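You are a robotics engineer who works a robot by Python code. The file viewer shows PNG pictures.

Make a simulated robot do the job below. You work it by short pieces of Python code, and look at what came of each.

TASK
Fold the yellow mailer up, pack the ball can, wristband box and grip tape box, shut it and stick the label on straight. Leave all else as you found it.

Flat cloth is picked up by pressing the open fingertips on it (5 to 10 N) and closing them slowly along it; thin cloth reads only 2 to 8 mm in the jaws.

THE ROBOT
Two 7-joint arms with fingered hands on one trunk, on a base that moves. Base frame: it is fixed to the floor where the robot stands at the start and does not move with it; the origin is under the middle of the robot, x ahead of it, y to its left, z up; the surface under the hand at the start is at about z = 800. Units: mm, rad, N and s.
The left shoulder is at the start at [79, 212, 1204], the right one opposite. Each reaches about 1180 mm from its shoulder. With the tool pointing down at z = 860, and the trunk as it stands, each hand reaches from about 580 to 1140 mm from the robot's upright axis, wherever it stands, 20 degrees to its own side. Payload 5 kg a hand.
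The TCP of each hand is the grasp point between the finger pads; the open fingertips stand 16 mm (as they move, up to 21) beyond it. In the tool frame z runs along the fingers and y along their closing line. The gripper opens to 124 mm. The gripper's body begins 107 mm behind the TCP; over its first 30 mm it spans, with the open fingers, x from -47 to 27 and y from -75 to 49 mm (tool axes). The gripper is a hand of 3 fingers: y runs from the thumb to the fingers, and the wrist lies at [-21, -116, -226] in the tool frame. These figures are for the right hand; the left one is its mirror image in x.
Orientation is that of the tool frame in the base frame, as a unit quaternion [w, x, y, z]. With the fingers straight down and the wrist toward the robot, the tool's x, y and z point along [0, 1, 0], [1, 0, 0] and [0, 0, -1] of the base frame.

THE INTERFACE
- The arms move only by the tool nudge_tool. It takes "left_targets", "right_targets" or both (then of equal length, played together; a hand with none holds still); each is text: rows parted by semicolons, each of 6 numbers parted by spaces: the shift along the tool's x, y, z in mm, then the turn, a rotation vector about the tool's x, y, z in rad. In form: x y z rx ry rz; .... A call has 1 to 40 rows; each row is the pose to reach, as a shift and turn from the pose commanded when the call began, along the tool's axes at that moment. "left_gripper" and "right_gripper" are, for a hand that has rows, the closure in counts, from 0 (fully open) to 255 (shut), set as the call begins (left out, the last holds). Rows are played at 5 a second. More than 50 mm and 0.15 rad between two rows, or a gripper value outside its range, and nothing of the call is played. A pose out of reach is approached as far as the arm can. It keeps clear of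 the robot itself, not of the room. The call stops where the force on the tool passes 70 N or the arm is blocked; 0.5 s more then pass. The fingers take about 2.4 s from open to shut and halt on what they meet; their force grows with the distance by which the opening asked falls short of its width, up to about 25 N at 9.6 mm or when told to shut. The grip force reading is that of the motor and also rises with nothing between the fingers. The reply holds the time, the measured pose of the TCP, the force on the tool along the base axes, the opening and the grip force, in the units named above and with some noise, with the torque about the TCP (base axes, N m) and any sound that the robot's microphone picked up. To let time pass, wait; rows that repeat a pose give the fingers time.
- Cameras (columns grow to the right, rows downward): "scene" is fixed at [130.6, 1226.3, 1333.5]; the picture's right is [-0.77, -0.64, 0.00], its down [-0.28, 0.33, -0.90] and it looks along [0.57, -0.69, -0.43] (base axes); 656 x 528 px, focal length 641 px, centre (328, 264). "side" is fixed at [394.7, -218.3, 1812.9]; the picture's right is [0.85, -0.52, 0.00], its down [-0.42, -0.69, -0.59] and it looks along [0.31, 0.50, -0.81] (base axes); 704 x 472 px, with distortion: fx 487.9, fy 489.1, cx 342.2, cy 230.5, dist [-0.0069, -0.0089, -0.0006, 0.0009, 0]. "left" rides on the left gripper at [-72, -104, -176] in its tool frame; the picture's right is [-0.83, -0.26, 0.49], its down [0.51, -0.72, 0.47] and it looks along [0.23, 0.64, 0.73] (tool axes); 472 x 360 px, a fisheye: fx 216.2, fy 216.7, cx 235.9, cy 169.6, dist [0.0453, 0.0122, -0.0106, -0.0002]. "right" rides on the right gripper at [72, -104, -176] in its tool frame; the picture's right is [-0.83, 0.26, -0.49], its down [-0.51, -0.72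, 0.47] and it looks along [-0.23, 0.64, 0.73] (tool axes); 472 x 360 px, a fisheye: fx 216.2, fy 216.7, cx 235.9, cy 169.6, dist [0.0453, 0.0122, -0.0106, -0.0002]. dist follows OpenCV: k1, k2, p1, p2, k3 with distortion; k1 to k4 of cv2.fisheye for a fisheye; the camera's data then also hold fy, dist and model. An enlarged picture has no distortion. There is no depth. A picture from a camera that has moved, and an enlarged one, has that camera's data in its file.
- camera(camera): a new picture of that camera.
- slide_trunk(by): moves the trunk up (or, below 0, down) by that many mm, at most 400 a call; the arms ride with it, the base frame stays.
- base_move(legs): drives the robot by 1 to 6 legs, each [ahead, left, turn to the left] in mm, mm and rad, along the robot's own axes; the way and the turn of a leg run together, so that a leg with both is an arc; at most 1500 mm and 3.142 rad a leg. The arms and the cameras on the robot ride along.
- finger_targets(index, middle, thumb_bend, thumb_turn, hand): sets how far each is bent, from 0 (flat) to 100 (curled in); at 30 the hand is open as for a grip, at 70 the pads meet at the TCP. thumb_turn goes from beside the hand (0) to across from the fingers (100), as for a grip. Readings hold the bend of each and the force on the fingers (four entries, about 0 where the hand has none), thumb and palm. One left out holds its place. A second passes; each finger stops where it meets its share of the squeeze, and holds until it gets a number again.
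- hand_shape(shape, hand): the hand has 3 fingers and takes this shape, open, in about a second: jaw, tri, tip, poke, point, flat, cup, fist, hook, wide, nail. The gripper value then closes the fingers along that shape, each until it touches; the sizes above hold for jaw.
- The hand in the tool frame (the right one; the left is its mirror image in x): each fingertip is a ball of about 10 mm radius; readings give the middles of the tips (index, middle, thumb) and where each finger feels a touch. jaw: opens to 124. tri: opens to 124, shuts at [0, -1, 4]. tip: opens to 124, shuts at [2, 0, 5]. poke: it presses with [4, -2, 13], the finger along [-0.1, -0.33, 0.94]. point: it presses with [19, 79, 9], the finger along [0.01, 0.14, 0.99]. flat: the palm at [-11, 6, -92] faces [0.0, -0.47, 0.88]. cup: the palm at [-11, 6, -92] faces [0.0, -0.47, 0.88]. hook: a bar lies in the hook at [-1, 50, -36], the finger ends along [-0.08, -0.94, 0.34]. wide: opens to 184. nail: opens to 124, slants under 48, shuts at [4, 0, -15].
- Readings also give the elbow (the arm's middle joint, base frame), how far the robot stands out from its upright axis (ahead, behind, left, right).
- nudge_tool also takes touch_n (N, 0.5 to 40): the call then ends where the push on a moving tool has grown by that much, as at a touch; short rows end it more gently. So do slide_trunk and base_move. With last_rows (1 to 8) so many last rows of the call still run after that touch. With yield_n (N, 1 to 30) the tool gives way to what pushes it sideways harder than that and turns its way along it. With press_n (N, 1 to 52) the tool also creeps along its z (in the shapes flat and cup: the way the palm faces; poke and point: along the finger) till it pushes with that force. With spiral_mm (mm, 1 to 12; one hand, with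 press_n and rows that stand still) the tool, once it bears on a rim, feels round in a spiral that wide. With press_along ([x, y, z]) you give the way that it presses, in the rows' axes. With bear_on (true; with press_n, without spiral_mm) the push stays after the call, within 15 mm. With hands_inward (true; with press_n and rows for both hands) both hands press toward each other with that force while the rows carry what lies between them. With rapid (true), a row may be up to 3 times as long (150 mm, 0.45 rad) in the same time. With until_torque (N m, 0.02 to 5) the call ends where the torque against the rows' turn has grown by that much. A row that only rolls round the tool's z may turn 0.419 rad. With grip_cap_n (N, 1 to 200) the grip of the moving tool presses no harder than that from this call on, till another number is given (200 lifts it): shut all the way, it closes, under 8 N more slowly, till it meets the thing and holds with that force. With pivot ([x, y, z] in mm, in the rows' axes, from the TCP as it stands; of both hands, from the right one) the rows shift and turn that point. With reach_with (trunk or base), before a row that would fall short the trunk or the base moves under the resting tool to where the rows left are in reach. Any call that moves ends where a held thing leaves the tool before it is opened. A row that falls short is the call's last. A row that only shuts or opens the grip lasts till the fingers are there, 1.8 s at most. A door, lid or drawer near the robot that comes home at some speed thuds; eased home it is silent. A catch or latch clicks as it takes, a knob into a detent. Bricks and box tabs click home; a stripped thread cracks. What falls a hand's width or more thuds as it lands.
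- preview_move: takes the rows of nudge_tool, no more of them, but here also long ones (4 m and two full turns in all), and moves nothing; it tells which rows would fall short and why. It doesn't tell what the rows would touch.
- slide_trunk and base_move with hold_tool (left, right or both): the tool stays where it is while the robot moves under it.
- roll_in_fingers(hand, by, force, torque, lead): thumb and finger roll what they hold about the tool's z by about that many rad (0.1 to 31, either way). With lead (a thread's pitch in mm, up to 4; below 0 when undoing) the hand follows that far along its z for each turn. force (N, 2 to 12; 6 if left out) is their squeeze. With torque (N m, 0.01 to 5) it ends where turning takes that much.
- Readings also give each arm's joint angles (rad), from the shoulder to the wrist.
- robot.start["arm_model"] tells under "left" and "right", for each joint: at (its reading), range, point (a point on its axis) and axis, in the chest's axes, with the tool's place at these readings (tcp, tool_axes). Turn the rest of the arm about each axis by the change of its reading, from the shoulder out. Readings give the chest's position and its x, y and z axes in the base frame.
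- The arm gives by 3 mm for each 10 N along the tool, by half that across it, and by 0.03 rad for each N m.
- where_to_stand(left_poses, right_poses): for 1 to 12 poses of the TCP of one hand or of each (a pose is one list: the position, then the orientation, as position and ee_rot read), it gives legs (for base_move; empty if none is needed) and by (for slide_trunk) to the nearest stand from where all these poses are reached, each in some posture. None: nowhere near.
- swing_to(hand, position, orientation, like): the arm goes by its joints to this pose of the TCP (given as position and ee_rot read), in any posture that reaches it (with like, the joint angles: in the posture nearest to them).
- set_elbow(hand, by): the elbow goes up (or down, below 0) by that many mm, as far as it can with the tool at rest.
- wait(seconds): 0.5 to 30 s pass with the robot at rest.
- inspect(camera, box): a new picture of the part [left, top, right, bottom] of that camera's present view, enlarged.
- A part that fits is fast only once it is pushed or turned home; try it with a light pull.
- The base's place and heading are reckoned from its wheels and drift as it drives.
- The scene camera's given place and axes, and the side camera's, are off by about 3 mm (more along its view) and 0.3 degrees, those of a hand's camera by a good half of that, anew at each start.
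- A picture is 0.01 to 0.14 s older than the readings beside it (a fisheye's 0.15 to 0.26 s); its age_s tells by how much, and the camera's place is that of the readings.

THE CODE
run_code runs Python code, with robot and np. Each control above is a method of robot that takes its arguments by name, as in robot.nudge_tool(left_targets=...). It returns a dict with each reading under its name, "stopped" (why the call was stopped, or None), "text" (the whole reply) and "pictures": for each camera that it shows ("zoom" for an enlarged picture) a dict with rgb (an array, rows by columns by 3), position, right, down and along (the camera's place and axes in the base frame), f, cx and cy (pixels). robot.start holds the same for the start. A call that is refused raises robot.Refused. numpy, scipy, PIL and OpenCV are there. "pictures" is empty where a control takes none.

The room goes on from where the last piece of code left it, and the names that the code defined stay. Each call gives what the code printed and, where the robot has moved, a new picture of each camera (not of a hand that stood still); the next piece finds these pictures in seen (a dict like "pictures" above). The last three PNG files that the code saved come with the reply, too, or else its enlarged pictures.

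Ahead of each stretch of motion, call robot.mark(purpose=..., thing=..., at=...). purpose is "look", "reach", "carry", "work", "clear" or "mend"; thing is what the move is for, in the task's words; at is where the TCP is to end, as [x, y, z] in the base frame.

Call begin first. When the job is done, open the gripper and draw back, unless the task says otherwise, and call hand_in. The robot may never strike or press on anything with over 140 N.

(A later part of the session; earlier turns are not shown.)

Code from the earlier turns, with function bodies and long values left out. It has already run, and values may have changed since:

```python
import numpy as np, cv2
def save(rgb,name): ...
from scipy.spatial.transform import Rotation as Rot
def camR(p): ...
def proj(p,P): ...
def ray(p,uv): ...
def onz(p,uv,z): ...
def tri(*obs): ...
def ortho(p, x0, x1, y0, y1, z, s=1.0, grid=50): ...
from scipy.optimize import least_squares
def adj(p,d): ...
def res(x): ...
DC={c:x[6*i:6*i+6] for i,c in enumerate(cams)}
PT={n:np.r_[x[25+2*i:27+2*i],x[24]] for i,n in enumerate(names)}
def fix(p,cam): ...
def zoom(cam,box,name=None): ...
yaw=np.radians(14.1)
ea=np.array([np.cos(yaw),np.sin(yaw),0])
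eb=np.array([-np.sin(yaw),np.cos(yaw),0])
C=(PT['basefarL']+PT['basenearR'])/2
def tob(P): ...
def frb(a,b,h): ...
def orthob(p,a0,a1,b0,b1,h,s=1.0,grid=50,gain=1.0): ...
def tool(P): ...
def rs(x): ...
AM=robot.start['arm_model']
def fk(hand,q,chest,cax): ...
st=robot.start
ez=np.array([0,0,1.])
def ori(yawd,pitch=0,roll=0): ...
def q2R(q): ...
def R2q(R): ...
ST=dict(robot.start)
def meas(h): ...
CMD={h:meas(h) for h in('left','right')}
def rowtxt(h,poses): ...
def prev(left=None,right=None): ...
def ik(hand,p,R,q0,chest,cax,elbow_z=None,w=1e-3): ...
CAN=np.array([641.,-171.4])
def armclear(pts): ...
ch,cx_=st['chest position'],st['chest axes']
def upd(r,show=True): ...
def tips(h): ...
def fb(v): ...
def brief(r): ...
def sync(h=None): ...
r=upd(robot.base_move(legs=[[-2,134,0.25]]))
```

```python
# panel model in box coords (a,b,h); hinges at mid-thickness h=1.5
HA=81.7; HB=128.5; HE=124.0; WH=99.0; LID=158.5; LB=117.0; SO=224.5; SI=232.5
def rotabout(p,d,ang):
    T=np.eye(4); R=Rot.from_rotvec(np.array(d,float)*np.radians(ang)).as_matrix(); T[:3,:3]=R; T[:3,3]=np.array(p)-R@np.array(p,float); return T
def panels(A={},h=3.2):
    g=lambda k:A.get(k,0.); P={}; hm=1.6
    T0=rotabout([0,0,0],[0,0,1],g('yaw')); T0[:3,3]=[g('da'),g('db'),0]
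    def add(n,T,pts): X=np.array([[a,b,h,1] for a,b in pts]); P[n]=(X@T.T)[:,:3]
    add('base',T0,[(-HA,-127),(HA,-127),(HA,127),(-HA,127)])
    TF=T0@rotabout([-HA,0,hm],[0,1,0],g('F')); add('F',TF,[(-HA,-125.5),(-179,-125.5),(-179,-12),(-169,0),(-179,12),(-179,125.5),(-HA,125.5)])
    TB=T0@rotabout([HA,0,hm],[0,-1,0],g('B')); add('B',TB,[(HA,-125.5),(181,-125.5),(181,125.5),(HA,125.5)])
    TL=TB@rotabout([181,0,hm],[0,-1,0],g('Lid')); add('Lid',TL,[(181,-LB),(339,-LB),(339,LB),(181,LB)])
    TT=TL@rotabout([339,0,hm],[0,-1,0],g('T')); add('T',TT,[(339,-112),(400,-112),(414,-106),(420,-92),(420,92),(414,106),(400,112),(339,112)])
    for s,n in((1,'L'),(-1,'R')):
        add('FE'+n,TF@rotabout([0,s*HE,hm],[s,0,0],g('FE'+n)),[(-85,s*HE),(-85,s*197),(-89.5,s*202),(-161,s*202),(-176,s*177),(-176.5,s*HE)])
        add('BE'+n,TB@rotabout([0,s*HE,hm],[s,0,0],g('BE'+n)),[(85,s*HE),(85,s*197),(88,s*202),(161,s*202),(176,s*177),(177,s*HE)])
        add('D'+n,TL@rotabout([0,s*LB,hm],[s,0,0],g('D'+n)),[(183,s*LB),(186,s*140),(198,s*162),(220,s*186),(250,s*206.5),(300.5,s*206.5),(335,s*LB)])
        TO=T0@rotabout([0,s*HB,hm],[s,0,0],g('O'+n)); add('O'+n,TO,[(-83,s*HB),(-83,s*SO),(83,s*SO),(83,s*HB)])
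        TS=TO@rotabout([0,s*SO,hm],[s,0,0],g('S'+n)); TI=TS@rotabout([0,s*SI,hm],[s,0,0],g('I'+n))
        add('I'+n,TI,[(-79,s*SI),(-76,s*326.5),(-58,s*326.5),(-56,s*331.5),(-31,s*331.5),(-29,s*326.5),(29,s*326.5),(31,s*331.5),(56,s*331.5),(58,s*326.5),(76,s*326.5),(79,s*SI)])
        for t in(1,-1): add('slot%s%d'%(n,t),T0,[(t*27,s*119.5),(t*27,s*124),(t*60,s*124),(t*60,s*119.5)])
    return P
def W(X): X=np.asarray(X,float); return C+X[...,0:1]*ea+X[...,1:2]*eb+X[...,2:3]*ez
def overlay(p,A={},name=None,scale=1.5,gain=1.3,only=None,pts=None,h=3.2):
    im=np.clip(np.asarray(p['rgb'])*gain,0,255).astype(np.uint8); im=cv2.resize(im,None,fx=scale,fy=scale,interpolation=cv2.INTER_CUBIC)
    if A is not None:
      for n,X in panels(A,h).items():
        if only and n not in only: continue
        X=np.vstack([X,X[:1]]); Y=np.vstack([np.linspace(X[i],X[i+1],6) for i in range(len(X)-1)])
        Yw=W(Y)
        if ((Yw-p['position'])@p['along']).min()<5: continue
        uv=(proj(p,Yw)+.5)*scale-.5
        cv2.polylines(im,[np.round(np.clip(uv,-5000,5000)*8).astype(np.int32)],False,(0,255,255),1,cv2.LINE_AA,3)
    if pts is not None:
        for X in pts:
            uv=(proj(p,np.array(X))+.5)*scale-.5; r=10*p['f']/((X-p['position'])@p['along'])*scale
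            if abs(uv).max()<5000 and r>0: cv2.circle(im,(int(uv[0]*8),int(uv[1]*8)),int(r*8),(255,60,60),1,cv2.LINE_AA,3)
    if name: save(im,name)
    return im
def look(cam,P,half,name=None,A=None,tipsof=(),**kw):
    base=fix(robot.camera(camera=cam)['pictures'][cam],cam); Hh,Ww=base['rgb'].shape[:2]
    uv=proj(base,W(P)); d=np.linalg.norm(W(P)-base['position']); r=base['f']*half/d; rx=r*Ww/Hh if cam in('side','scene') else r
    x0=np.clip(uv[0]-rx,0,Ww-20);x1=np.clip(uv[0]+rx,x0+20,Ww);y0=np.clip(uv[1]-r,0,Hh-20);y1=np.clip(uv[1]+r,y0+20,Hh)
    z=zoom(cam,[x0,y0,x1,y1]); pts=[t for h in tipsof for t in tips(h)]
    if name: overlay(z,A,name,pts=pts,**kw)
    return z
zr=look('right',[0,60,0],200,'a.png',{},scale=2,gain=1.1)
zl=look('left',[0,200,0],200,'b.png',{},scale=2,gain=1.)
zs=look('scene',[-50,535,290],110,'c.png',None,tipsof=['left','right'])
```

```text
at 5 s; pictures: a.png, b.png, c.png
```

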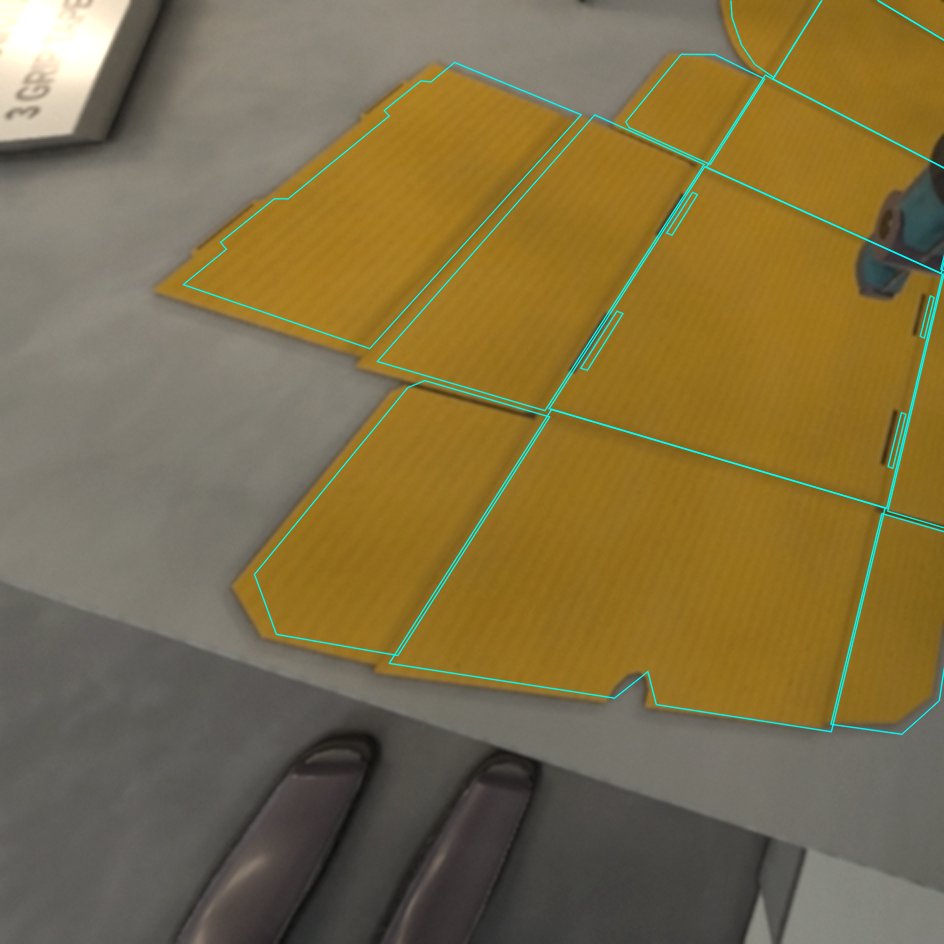

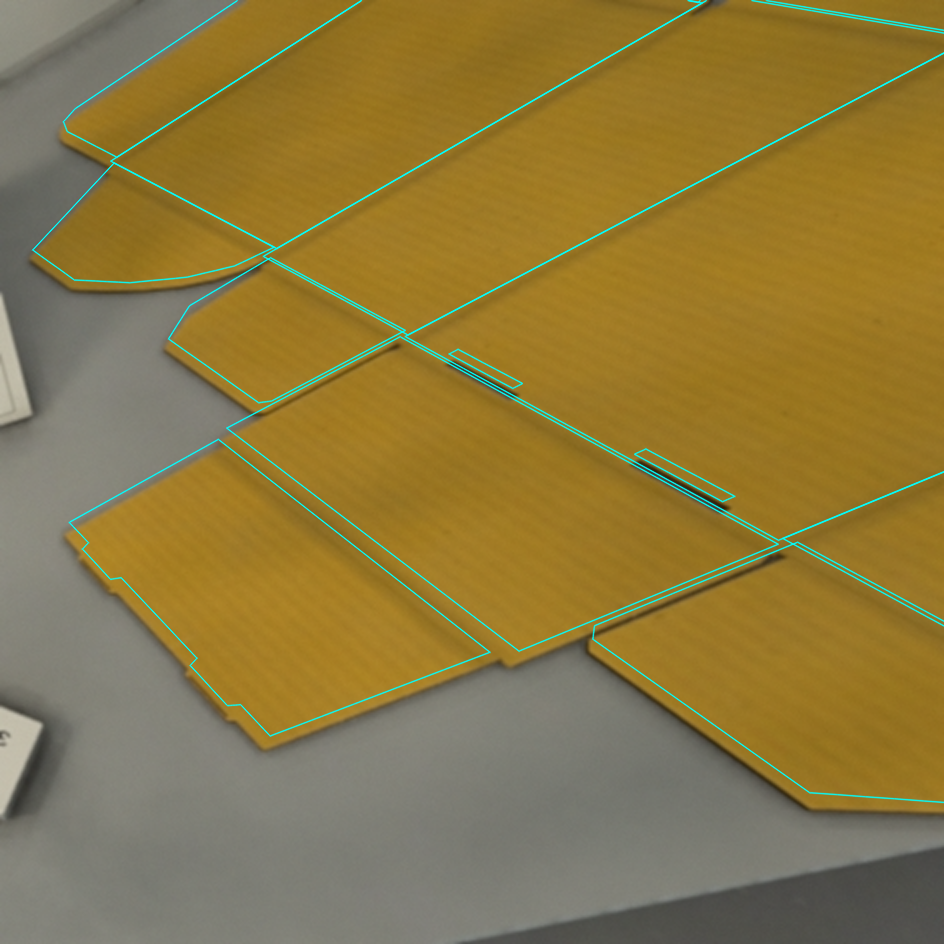

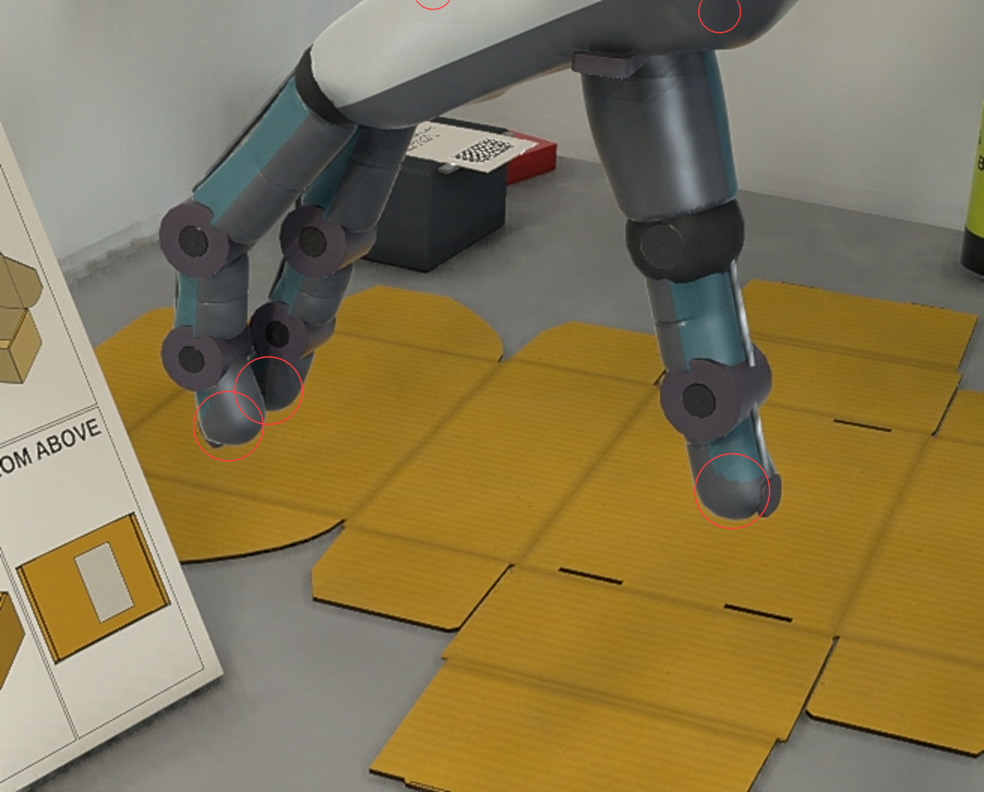

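```python
obsR={'innernearL':(155,290),'innerfarL':(437,64),'outnearL':(357,365),'basenearL':(537,416),'basefarL':(697,165),'frontL':(376,672),'earFL':(232,586),'s2b':(573,372),'s2a':(606,313),'s1b':(660,235),'s1a':(684,195),'sR1':(885,464),'sR2':(896,411),'sR3':(916,335)}
obsL={'innerfarL':(65,535),'innernearL':(266,750),'outnearL':(510,668),'basenearL':(783,556),'basefarL':(400,345),'s1a':(449,361),'s1b':(517,396),'s2a':(637,462),'s2b':(729,510),'earFL':(810,809),'earBL':(164,349)}
R0t={h:q2R(robot.start[h+'_ee_rot']) for h in('left','right')}
DT={h:np.r_[R0t[h].T@DC[h][:3],R0t[h].T@DC[h][3:]] for h in R0t}
def hadj(p,h,d): R=meas(h)[1]; return adj(p,np.r_[R@d[:3],R@d[3:]])
def rs(x):
    Rz=Rot.from_rotvec([0,0,x[2]]).as_matrix(); r=[]
    for h,z,ob,d in(('right',zr,obsR,x[3:9]),('left',zl,obsL,x[9:15])):
        p=hadj(z,h,DT[h]+d); r+=list(d[:3]/1.2)+list(d[3:]/0.003)
        for n,uv in ob.items(): r+=list((proj(p,Rz@(PT[n]-C)+C+[x[0],x[1],0])-((np.array(uv)+.5)/2-.5))/1.0)
    return np.array(r)
s=least_squares(rs,np.zeros(15)); print(s.x[:2].round(1),np.degrees(s.x[2]).round(2),s.x[3:].round(4),np.sqrt(np.mean(s.fun**2)))
DR=s.x[:3].copy(); C_true=C.copy(); yaw_true=yaw
for h,d in(('right',s.x[3:9]),('left',s.x[9:15])): DT[h]=DT[h]+d*0.5
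RzD=Rot.from_rotvec([0,0,DR[2]]).as_matrix()
def drift(P): return RzD@(np.asarray(P)-C_true)+C_true+[DR[0],DR[1],0]
def fix(p,cam):
    if cam in('side','scene'):
        q=adj(p,DC[cam]); q['position']=drift(q['position'])
        for k in('right','down','along'): q[k]=RzD@q[k]
        return q
    return hadj(p,cam,DT[cam])
C=drift(C_true); yaw=yaw_true+DR[2]; ea=np.array([np.cos(yaw),np.sin(yaw),0]); eb=np.array([-np.sin(yaw),np.cos(yaw),0]); CAN=drift([641,-171.4,800])[:2]
zs=look('scene',[-50,535,290],110,'a.png',None,tipsof=['left','right'])
zs=look('side',[100,45,290],110,'b.png',None,tipsof=['left','right'])
zs=look('side',[0,-100,0],250,'c.png',{})
```

```text
[-2.1  5.4] 0.11 [ 9.872e-01 -3.385e-01 -2.558e-01  4.000e-04  5.000e-04  3.200e-03
 -9.875e-01  3.378e-01  1.334e-01 -1.200e-03  1.100e-03 -3.100e-03] 0.7920517279870519
at 5 s; pictures: a.png, b.png, c.png
```

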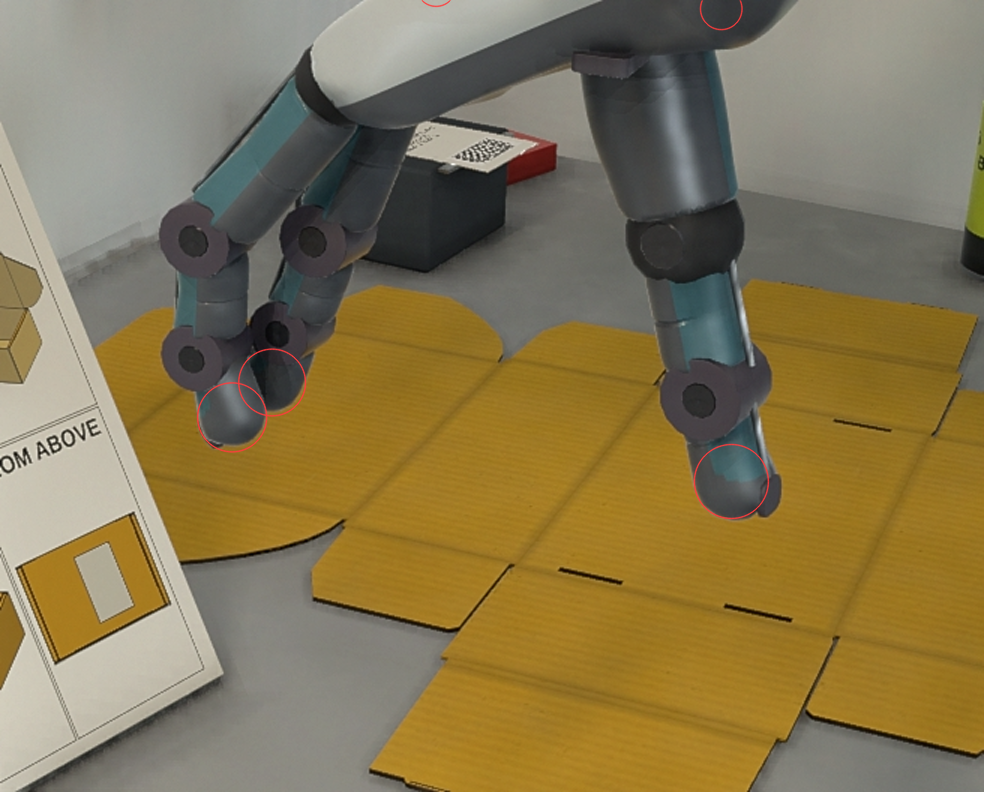

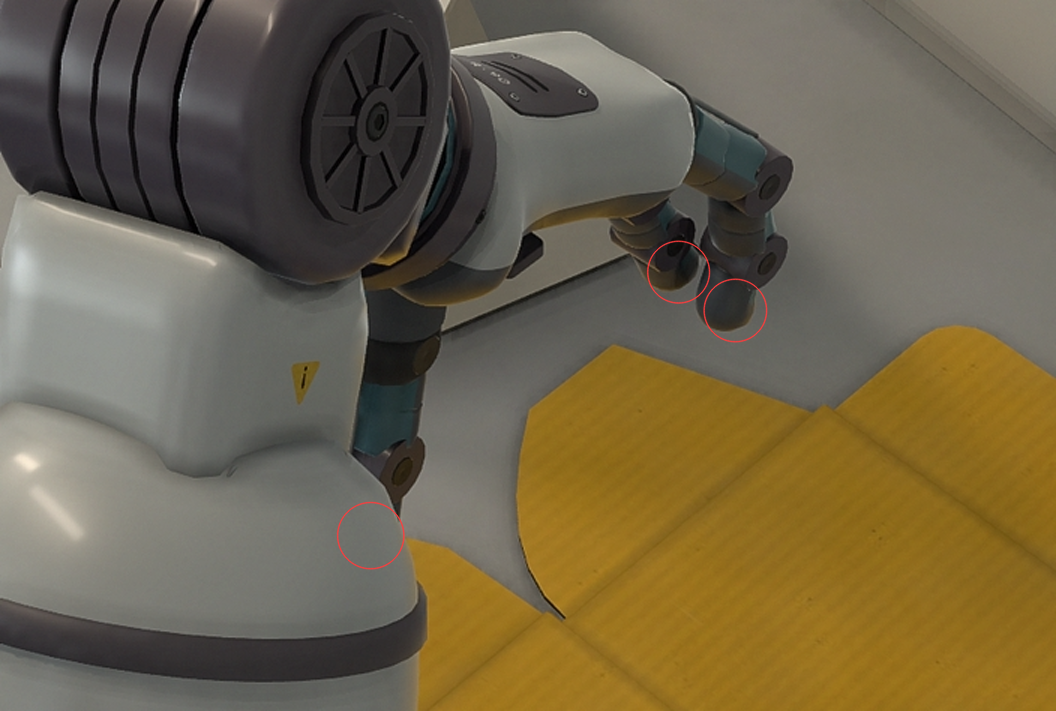

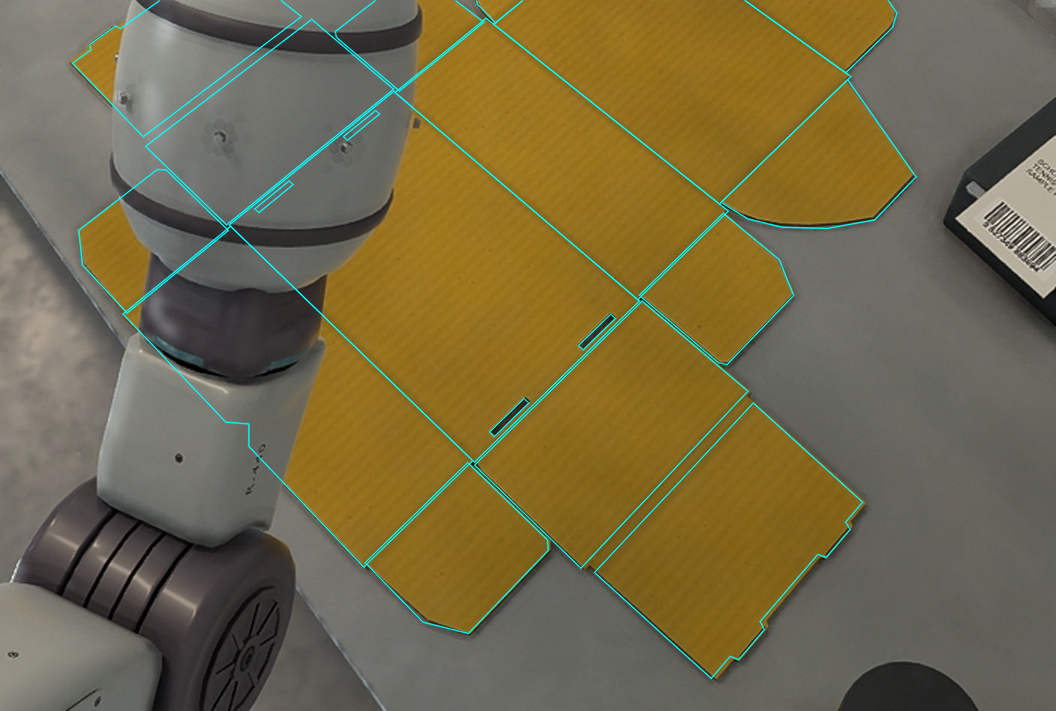

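```python
from scipy.spatial.transform import Slerp
def lerp(A,B,t):
    return A[0]+(B[0]-A[0])*t, A[1]@Rot.from_rotvec(Rot.from_matrix(A[1].T@B[1]).as_rotvec()*t).as_matrix()
def cost(A,B,mm,rad): return max(np.linalg.norm(B[0]-A[0])/mm,Rot.from_matrix(A[1].T@B[1]).magnitude()/rad)
def path(h,way,mm=42,rad=0.13,n=None,smooth=True,start=None):
    pts=[start or CMD[h]]+list(way)
    if smooth and len(pts)>2:   # round the corners
        for _ in range(2):
            q=[pts[0]]
            for i in range(1,len(pts)-1):
                L0=np.linalg.norm(pts[i][0]-pts[i-1][0]); L1=np.linalg.norm(pts[i+1][0]-pts[i][0])
                q+=[lerp(pts[i],pts[i-1],min(.25,20/max(L0,1))),lerp(pts[i],pts[i+1],min(.25,20/max(L1,1)))]
            pts=q+[pts[-1]]
    c=np.r_[0,np.cumsum([max(cost(pts[i],pts[i+1],mm,rad),1e-6) for i in range(len(pts)-1)])]
    N=n or max(1,int(np.ceil(c[-1]-1e-6))); out=[]
    for s in np.linspace(0,c[-1],N+1)[1:]:
        i=min(np.searchsorted(c,s,side='right')-1,len(pts)-2); out.append(lerp(pts[i],pts[i+1],(s-c[i])/(c[i+1]-c[i])))
    return out
LOG=[]
def rows(left=None,right=None,show=True,**kw):
    if left: kw['left_targets']=rowtxt('left',left)
    if right: kw['right_targets']=rowtxt('right',right)
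    r=robot.nudge_tool(**kw); upd(r,show); LOG.append(r['text'])
    for h,P in(('left',left),('right',right)):
        if P:
            m=meas(h)
            if r['stopped'] or any(k in kw for k in('press_n','yield_n')) or np.linalg.norm(m[0]-P[-1][0])>8: CMD[h]=m
            else: CMD[h]=P[-1]
    return r
def go(left=None,right=None,mm=42,rad=0.13,smooth=True,check=True,**kw):
    Ps={h:w for h,w in(('left',left),('right',right)) if w}
    n=max(len(path(h,w,mm,rad,smooth=smooth)) for h,w in Ps.items())
    Ps={h:path(h,w,mm,rad,n=n,smooth=smooth) for h,w in Ps.items()}
    if check:
        t=prev(**Ps)['text']
        if not t.startswith('every row'): print('PREVIEW:',t); raise RuntimeError('not in reach')
    return rows(**Ps,**kw)
def tipat(h,i,P,R,t=None):
    t=np.array(ST[h+'_fingertips'][i] if t is None else t); return (W(P)-R@t,R)
def armc(h):
    return fk(h,ST[h+'_joint angles'],ST['chest position'],ST['chest axes'])[2]
robot.mark(purpose='reach',thing='front wall of the yellow mailer',at=list(frb(-170,-85,70)))
upd(robot.set_elbow(hand='right',by=230))
r=upd(robot.hand_shape(shape='nail',hand='right')); print(ST['right_fingertips'],ST['right_bend'])
go(left=[(frb(0,250,200),ori(-45)),(frb(25,60,35),ori(-70))],right=[(frb(-100,-60,170),ori(12,10)),(frb(-170,-85,70),ori(15,15))],left_gripper=235,right_gripper=170)
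print(ST['right_fingertips'],ST['right_bend'],ST['left_fingertips'],ST['right_joint angles'],armclear(armc('right')))
```

```text
t 7.0 stopped: None []
  l tcp [-44.5 528.2 277. ] F [ 0.1 -0.1  0.1] gap 123.8 ff [0.0, 0.0, 0.0, 0.1, 0.0, 0.0] elb [-554.  658.  333.] 
     tips [[25.8, 519.2, 272.7], [26.2, 544.7, 271.7], [-116.3, 527.5, 274.5]]
  r tcp [ 97.4  36.3 281.2] F [ 0.3 -0.3  0.2] gap 123.5 ff [0.1, 0.0, 0.0, 0.1, 0.1, 0.0] elb [-191. -385.  420.] 
     tips [[168.8, 45.3, 277.1], [169.4, 20.7, 277.3], [24.9, 36.2, 279.2]]
t 7.9 stopped: None []
  l tcp [-44.2 528.1 277.5] F [-0.3 -0.1 -1. ] gap 123.8 ff [0.0, 0.1, 0.0, 0.0, 0.0, 0.1] elb [-554.  658.  333.] 
     tips [[26.1, 519.2, 273.3], [26.5, 544.7, 272.4], [-116.0, 527.4, 274.9]]
  r tcp [ 97.6  36.4 281.7] F [ 0.7  1.5 -0.6] gap 119.2 ff [0.0, 0.1, 0.0, 0.0, 0.0, 0.1] elb [-191. -385.  420.] 
     tips [[164.3, 37.6, 278.1], [93.7, 23.6, 332.9], [25.1, 36.3, 279.9]]
[[0.9, 66.7, 3.4], [-12.8, -4.1, -51.2], [0.2, -72.5, 2.0]] [32.0, 90.0, 30.0, 97.0]
t 9.8 stopped: stopped in row 7 (right hand): the arm was blocked (forearm on something outside); the commanded pose is now the measured one ["left joints allow a turn about the tool's z of: [3.142, -1.396]", "right joints allow a turn about the tool's z of: [1.571, -4.189]", 'the right forearm leant on something, up to 33 N', 'stops so far: 1', 'stopped in row 7 (right hand): the arm was blocked (forearm on something outside); the commanded pose is now the measured one']
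  l tcp [-11.2 312.6 216.3] F [0.2 1.2 0.6] gap 21.5 ff [0.0, 0.1, 0.1, 0.0, 0.0, 0.0] elb [-453.  594.  274.] 
     tips [[-0.2, 296.0, 210.1], [11.3, 314.8, 211.7], [-30.7, 325.9, 211.8]]
  r tcp [-26.1 -20.2 212.1] F [-0.1 -0.3 -0.4] gap 42.2 ff [0.0, 0.0, 0.1, 0.0, 0.1, 0.0] elb [-273. -484.  376.] 
     tips [[1.3, -11.7, 230.2], [-34.4, -34.2, 269.0], [-61.0, -21.7, 225.2]]
[[4.9, 30.1, -14.9], [-12.8, -3.7, -57.7], [3.0, -33.2, -16.9]] [68.0, 93.0, 47.0, 100.0] [[-7.3, 18.5, 6.2], [14.7, 17.2, 4.6], [-0.2, -23.6, 4.5]] [1.346, 0.74, -1.328, 2.187, 0.52, -1.452, 1.258] (169, 317)
at 10 s; pictures: scene, right, left, side
```

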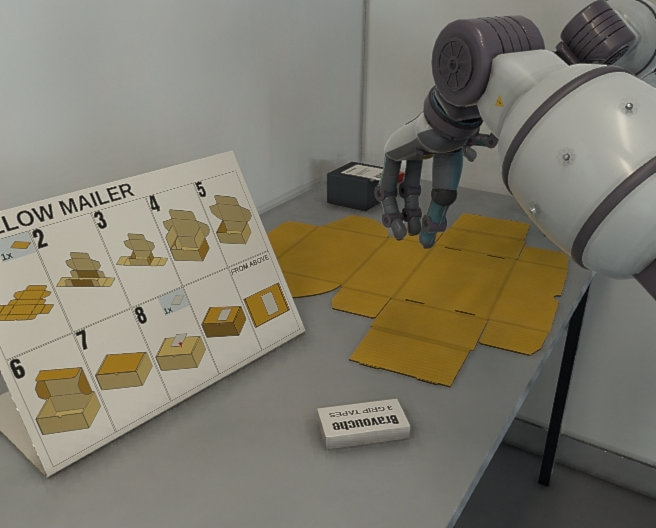

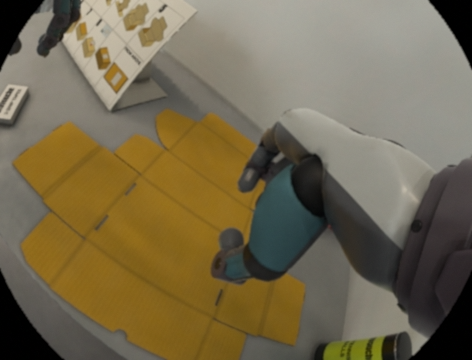

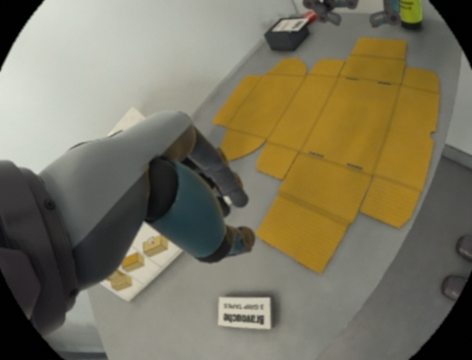

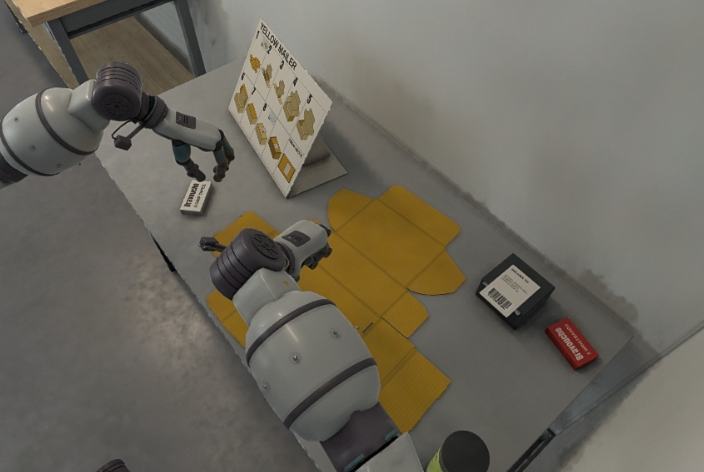

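```python
sd=fix(seen['side'],'side'); sc=fix(seen['scene'],'scene')
def hdir(p,uv): d=ray(p,uv); return d[:2]/np.linalg.norm(d[:2])
A=np.array([hdir(sd,(690,336)),-hdir(sc,(365,60))]).T; t=np.linalg.solve(A,sc['position'][:2]-sd['position'][:2]); cor=sd['position'][:2]+t[0]*A[:,0]
print('corner',cor,tob(np.r_[cor,800]))
for uv in[(622,220),(560,206),(480,193),(420,181),(455,527),(560,325)]: print(uv,tob(onz(sc,uv,800)).round(0))
for uv in[(632,333),(600,375),(550,425),(300,62),(450,190)]: print('side',uv,tob(onz(sd,uv,800)).round(0))
for uv in[(656,485),(560,458),(505,437)]: print('floor',uv,tob(onz(sc,uv,0)).round(0))
print(tob(armc('right').T[:,3]),[tob(p).round(0) for p in armc('right')])
zoom('scene',[440,100,656,528],'a.png'); zoom('side',[480,270,704,472],'b.png'); zoom('right',[150,230,472,360],'c.png')
```

```text
corner [1205.54557478 -222.87203194] [ 453.83999669 -627.32054636    0.        ]
(622, 220) [-254. -449.    0.]
(560, 206) [-116. -481.    0.]
(480, 193) [  77. -490.    0.]
(420, 181) [ 242. -514.    0.]
(455, 527) [-147.  556.    0.]
(560, 325) [-190.   87.    0.]
side (632, 333) [ 447. -552.   -0.]
side (600, 375) [ 309. -546.    0.]
side (550, 425) [ 145. -523.    0.]
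side (300, 62) [612. 720.   0.]
side (450, 190) [503.  -5.   0.]
floor (656, 485) [-485. -567. -800.]
floor (560, 458) [-228. -562. -800.]
floor (505, 437) [ -62. -584. -800.]
[-274.31108301 -485.49017369  381.86470513] [array([-615., -106.,  546.]), array([-615., -190.,  546.]), array([-520., -287.,  498.]), array([-274., -485.,  382.]), array([-215., -352.,  388.]), array([-161.,  -59.,  425.]), array([-124.,  -54.,  385.])]
at 10 s; pictures: a.png, b.png, c.png
```

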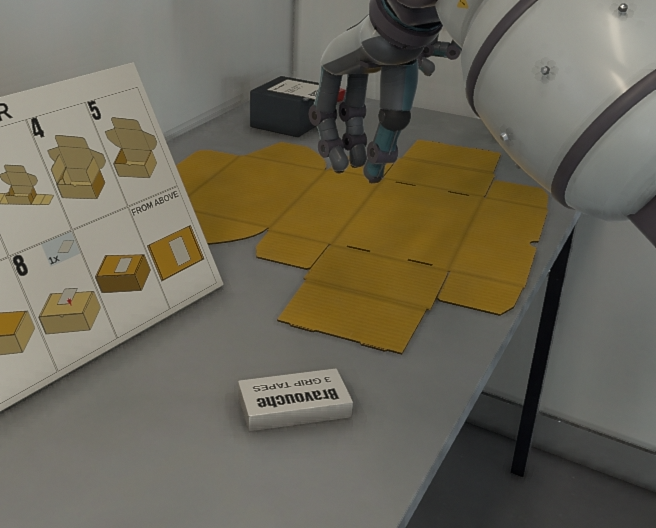

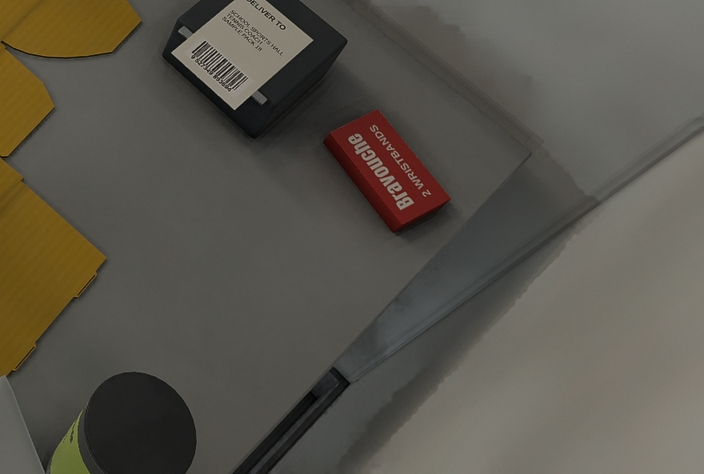

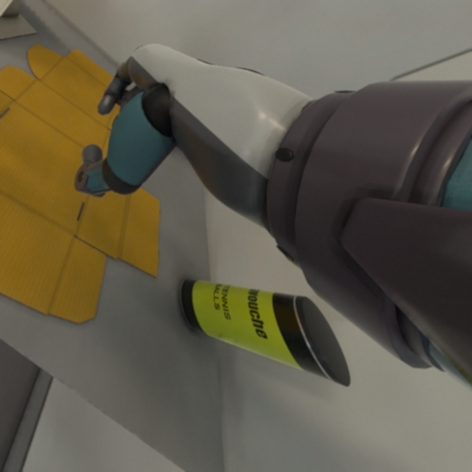

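```python
def step_ik(hand,q,p,R,chest,cax):
    rng=np.array(AM[hand]['range'])
    for _ in range(12):
        pp,RR,pts,ax=fk(hand,q,chest,cax); e=np.r_[(p-pp)/1000,Rot.from_matrix(R@RR.T).as_rotvec()*0.3]
        if np.linalg.norm(e)<3e-4: break
        J=np.array([np.r_[np.cross(ax[i],pp-pts[i])/1000,ax[i]*0.3] for i in range(7)]).T
        dq=J.T@np.linalg.solve(J@J.T+1e-5*np.eye(6),e); dq*=min(1,0.15/np.abs(dq).max()); q=np.clip(q+dq,rng[:,0]+.03,rng[:,1]-.03)
    return q,np.linalg.norm(e)*1000,pts
def segd(P,A,B):
    t=np.clip(((P-A)@(B-A))/((B-A)@(B-A)),0,1); return np.linalg.norm(P-(A+t[:,None]*(B-A)),axis=1)
CANUP=True
def armpts(pts):
    B=np.array([tob(p) for p in pts]); t=np.linspace(0,1,12)[:,None]
    P=np.vstack([B[1]+(B[3]-B[1])*t,B[3]+(B[5]-B[3])*t,B[6:7]]); rad=np.r_[np.full(12,62),np.interp(t[:,0],[0,.3,.55,.75,.9,1],[62,60,85,80,55,62]),45]
    return P,rad
def armclear(pts):
    P,rad=armpts(pts); cb=tob(np.r_[CAN,800]); o={}
    if CANUP: o['can']=(np.hypot(np.maximum(np.linalg.norm(P[:,:2]-cb[:2],axis=1)-38,0),np.maximum(P[:,2]-203,0))-rad).min()
    o['tab']=(np.hypot(np.maximum((-198+0.105*P[:,1])-P[:,0],0),np.maximum(P[:,2],0))-rad).min()
    o['wall']=min((P[:,1]-(-627+(454-P[:,0])*0.122)-rad).min(),((454+(P[:,1]+627)*0.122)-P[:,0]-rad).min())
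    o['board']=min((segd(P,np.array([172,290,0.]),np.array([309,247,265.]))-rad).min(),(segd(P,np.array([425,645,265.]),np.array([309,247,265.]))-rad).min())
    return {k:int(v) for k,v in o.items()}
def sim(hand,poses,q=None,verbose=True,chest=None,cax=None):
    q=np.array(ST[hand+'_joint angles'] if q is None else q); worst={}; emax=0
    for p,R in poses:
        q,e,pts=step_ik(hand,q,p,R,chest or ST['chest position'],cax or ST['chest axes']); emax=max(emax,e)
        for k,v in armclear(pts).items(): worst[k]=min(worst.get(k,999),v)
    if verbose: print(hand,'q',q.round(2),'err',round(emax,1),'elbow',tob(pts[3]).round(0),'wrist',tob(pts[5]).round(0),worst)
    return q,worst
# check the simulation against the move just made
q,e,pts=ik('right',frb(97.6,36.4,281.7),ori(0.3),np.array([0.909,-0.113,-0.339,1.794,-0.105,-1.843,0.314]),ST['chest position'],ST['chest axes'],1220)
sim('right',path('right',[meas('right')],start=(frb(97.6,36.4,281.7),ori(0.3))),q); print(ST['right_joint angles'])
for dz in(-120,-180,-240,-300):
    q,e,pts=ik('right',*meas('right'),np.array(ST['right_joint angles']),ST['chest position'],ST['chest axes'],1176+dz); print(dz,tob(pts[3]).round(0))
    q,_=sim('right',path('right',[(frb(-170,-85,20),ori(15,15))]),q)
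    q,_=sim('right',path('right',[(frb(-30,-85,90),ori(15,15))],start=(frb(-170,-85,20),ori(15,15))),q)
    q,_=sim('right',path('right',[(frb(300,-165,10),ori(10,0))],start=(frb(-30,-85,90),ori(15,15))),q)
sim('left',path('left',[(frb(25,60,18),ori(-70))]))
```

```text
right q [ 1.34  0.74 -1.32  2.19  0.51 -1.45  1.25] err 0.0 elbow [-276. -486.  379.] wrist [-162.  -60.  423.] {'can': 162, 'tab': 318, 'wall': -9, 'board': 404}
[1.346, 0.74, -1.328, 2.187, 0.52, -1.452, 1.258]
-120 [-323. -437.  256.]
right q [ 0.49  0.91 -1.04  2.29 -0.16 -1.06  1.13] err 0.0 elbow [-519. -548.  242.] wrist [-329. -150.  208.] {'can': 159, 'tab': 144, 'wall': -102, 'board': 512}
right q [ 0.77  0.84 -0.99  2.14  0.18 -1.07  0.97] err 0.0 elbow [-424. -524.  260.] wrist [-189. -150.  278.] {'can': 131, 'tab': 150, 'wall': -94, 'board': 527}
right q [ 1.25  0.4  -1.06  0.88  0.82 -0.8   0.3 ] err 0.1 elbow [-223. -345.  316.] wrist [ 190. -206.  236.] {'can': 29, 'tab': 146, 'wall': -55, 'board': 407}
-180 [-353. -388.  196.]
right q [ 0.27  0.8  -0.78  2.29 -0.12 -1.03  0.91] err 0.0 elbow [-580. -515.  195.] wrist [-329. -150.  208.] {'can': 177, 'tab': 144, 'wall': -75, 'board': 512}
right q [ 0.59  0.73 -0.75  2.14  0.19 -1.1   0.77] err 0.0 elbow [-463. -489.  203.] wrist [-189. -150.  278.] {'can': 146, 'tab': 150, 'wall': -67, 'board': 527}
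right q [ 1.17  0.35 -0.83  0.88  0.69 -0.87  0.21] err 0.1 elbow [-234. -325.  288.] wrist [ 190. -206.  236.] {'can': 33, 'tab': 146, 'wall': -25, 'board': 407}
-240 [-394. -304.  136.]
right q [ 0.06  0.58 -0.49  2.29 -0.05 -1.01  0.57] err 0.0 elbow [-658. -437.  138.] wrist [-329. -150.  208.] {'can': 213, 'tab': 144, 'wall': -8, 'board': 512}
right q [ 0.42  0.53 -0.49  2.14  0.19 -1.15  0.48] err 0.0 elbow [-513. -417.  136.] wrist [-189. -150.  278.] {'can': 172, 'tab': 150, 'wall': 0, 'board': 527}
right q [ 1.1   0.26 -0.56  0.88  0.52 -0.94  0.08] err 0.1 elbow [-244. -293.  259.] wrist [ 190. -206.  236.] {'can': 52, 'tab': 130, 'wall': 39, 'board': 407}
-300 [-451. -143.   98.]
right q [-0.09  0.17 -0.2   2.29  0.08 -1.02  0.02] err 0.0 elbow [-740. -264.   89.] wrist [-329. -150.  208.] {'can': 274, 'tab': 144, 'wall': 155, 'board': 512}
right q [ 0.27  0.14 -0.18  2.14  0.16 -1.22  0.01] err 0.0 elbow [-568. -252.   73.] wrist [-189. -150.  278.] {'can': 213, 'tab': 147, 'wall': 163, 'board': 527}
right q [ 1.03  0.1  -0.16  0.88  0.26 -1.01 -0.13] err 0.1 elbow [-253. -229.  234.] wrist [ 190. -206.  236.] {'can': 96, 'tab': 103, 'wall': 193, 'board': 407}
left q [ 0.82  0.45 -0.71  1.6   1.05 -1.22 -0.61] err 0.0 elbow [-359.  422.  188.] wrist [  5. 176. 244.] {'can': 503, 'tab': 133, 'wall': 484, 'board': 213}
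at 10 s; pictures: none, as the robot has not moved
```

```python
def go(left=None,right=None,mm=42,rad=0.13,smooth=True,check=True,margin=15,**kw):
    Ps={h:w for h,w in(('left',left),('right',right)) if w}
    n=max(len(path(h,w,mm,rad,smooth=smooth)) for h,w in Ps.items())
    Ps={h:path(h,w,mm,rad,n=n,smooth=smooth) for h,w in Ps.items()}
    if check:
        for h,P in Ps.items():
            q,w=sim(h,P,verbose=False)
            if min(w.values())<margin: sim(h,P); raise RuntimeError('arm near room')
        t=prev(**Ps)['text']
        if not t.startswith('every row'): print('PREVIEW:',t); raise RuntimeError('not in reach')
    return rows(**Ps,**kw)
robot.mark(purpose='mend',thing='right elbow away from the wall',at=list(meas('right')[0]))
upd(robot.set_elbow(hand='right',by=-285)); sync()
robot.mark(purpose='reach',thing='front wall of the yellow mailer',at=list(frb(-170,-85,40)))
go(left=[(frb(25,60,35),ori(-70))],right=[(frb(-170,-85,40),ori(10,10))],left_gripper=235,right_gripper=175)
print(ST['right_fingertips'],ST['right_bend'],ST['left_fingertips'],ST['right_joint angles'],armclear(armc('right')))
look('scene',[-185,-85,40],60,'a.png',{},tipsof=['right'])
look('left',[-185,-85,40],70,'b.png',{},tipsof=['right'],gain=1)
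look('right',[-185,-85,30],60,'c.png',{},tipsof=['right'],gain=1.1)
```

```text
t 13.1 stopped: None ['the right forearm leant on something, up to 10 N', 'stops so far: 1']
  l tcp [-11.2 311.  217. ] F [ 1.1  0.2 -0.3] gap 11.5 ff [0.0, 0.0, 0.0, 0.1, 0.0, 0.0] elb [-453.  594.  274.] 
     tips [[-4.2, 296.5, 212.4], [9.2, 315.9, 211.7], [-24.1, 320.0, 213.7]]
  r tcp [-25.  -21.6 211.9] F [ 0.7 -0.8  0.2] gap 41.0 ff [0.0, 0.0, 0.0, 0.0, 0.0, 0.0] elb [-435. -186.   99.] 
     tips [[3.7, -13.7, 230.0], [-34.2, -36.2, 267.9], [-59.4, -23.3, 224.3]]
t 15.3 stopped: None ["left joints allow a turn about the tool's z of: [2.793, -2.618]", "right joints allow a turn about the tool's z of: [0.524, -5.061]", 'stops so far: 1']
  l tcp [26.1 58.5 34.9] F [ 0.8  0.1 -0.8] gap 11.5 ff [0.0, 0.1, 0.0, 0.1, 0.0, 0.1] elb [-356.  424.  192.] 
     tips [[23.6, 42.6, 30.3], [45.6, 50.7, 29.7], [20.9, 73.3, 31.6]]
  r tcp [-169.   -85.8   40.6] F [0.2 0.3 1. ] gap 38.8 ff [0.1, 0.1, 0.0, 0.1, 0.1, 0.0] elb [-670. -353.  102.] 
     tips [[-143.7, -77.6, 58.8], [-180.6, -100.9, 95.7], [-201.8, -87.6, 51.4]]
[[3.7, 29.1, -13.4], [-12.9, -4.3, -56.7], [3.8, -30.3, -16.2]] [68.0, 93.0, 50.0, 100.0] [[-7.9, 14.0, 4.6], [15.6, 14.0, 5.3], [0.1, -15.7, 3.3]] [0.047, 0.372, -0.379, 2.334, -0.033, -1.222, 0.398] {'can': 282, 'tab': 170, 'wall': 73, 'board': 598}
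at 15 s; pictures: scene, right, left, side, a.png, b.png, c.png
```

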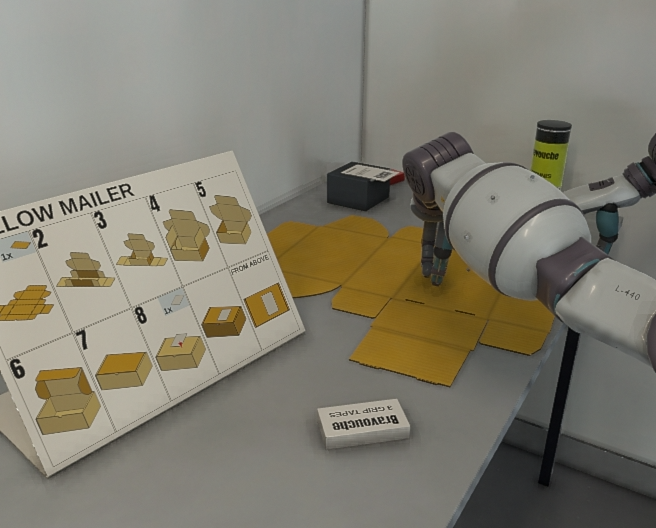

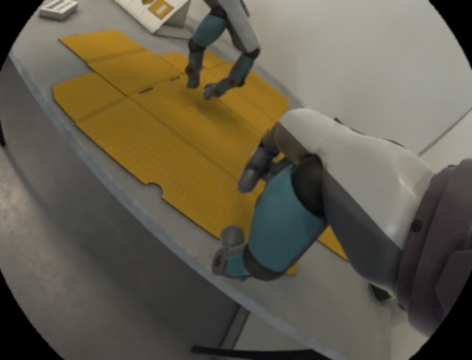

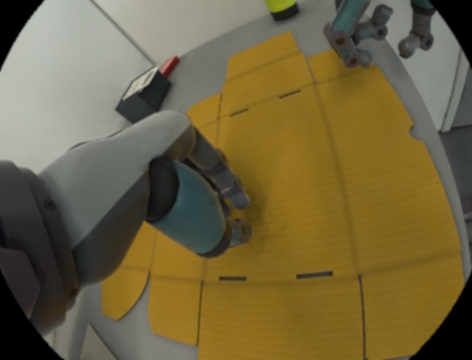

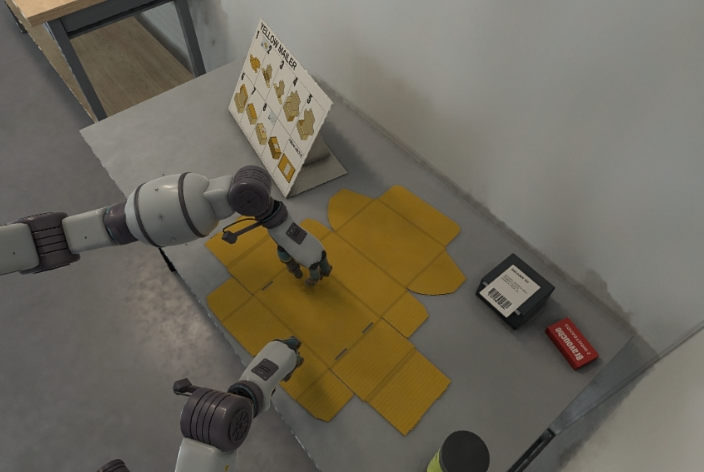

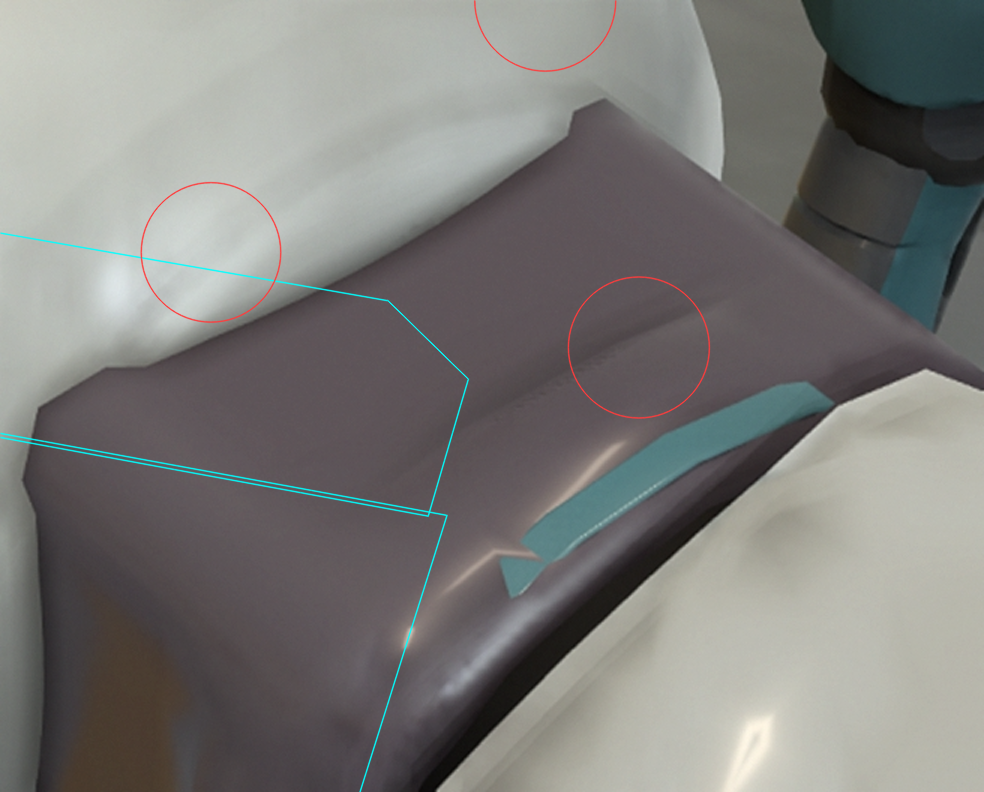

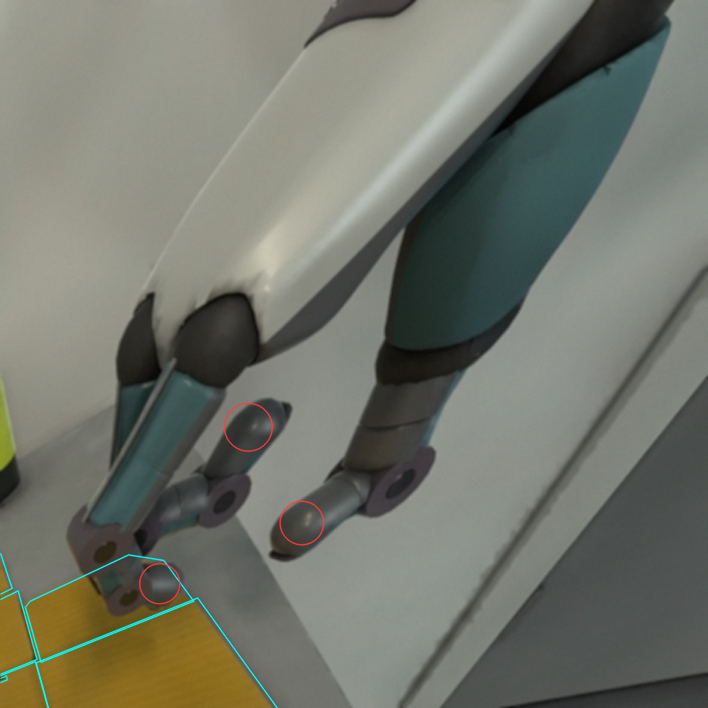

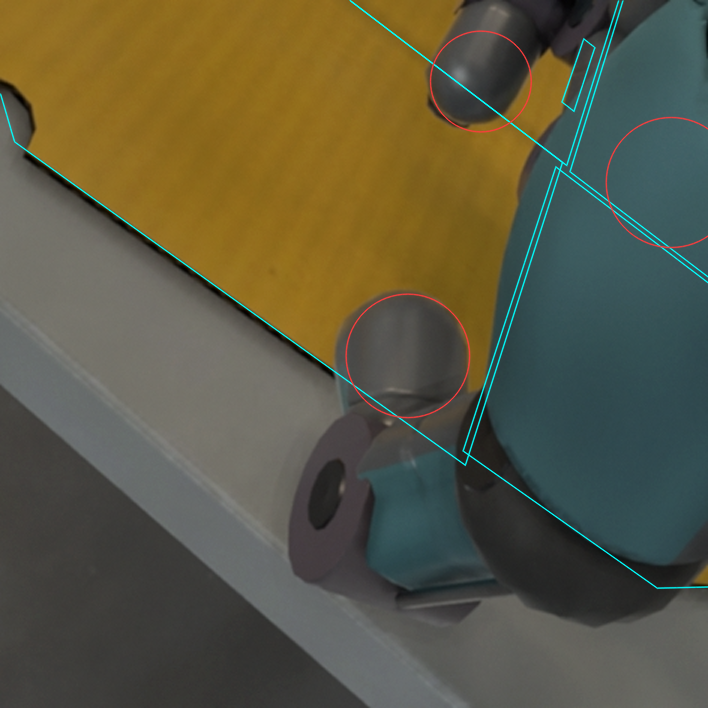

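```python
zb=look('left',[-185,-85,45],45,'a.png',None,tipsof=['right'],gain=1,scale=2)
zside=look('side',[-170,-85,60],70,'b.png',None,tipsof=['right'])
def onplane(p,uv,P0,n):
    d=ray(p,uv); return p['position']+d*((P0-p['position'])@n)/(d@n)
pR,RR=meas('right')
zb0=look('left',[-185,-85,40],70)
def tl(z,uv,x,sc=1.5): return (RR.T@(onplane(z,(np.array(uv)+.5)/sc-.5,pR+RR[:,0]*x,RR[:,0])-pR)).round(1)
for n,uv,x in[('nail',(270,555),3.8),('tipc',(302,523),3.8),('IPface',(400,482),16),('MCP',(450,352),0),('idxDIP',(122,598),15),('idxPIP',(104,552),20),('idxMCP',(215,335),18),('midtip',(288,408),-13)]: print(n,tl(zb0,uv,x))
```

```text
nail [  3.8 -21.7  -5.9]
tipc [  3.8 -30.7 -15.9]
IPface [ 16.  -53.1 -25.2]
MCP [ -0.  -61.4 -57.3]
idxDIP [ 15.   52.6 -20.9]
idxPIP [ 20.   65.8 -48.3]
idxMCP [ 18.   37.6 -98.3]
midtip [-13.  -18.7 -57. ]
at 15 s; pictures: a.png, b.png
```

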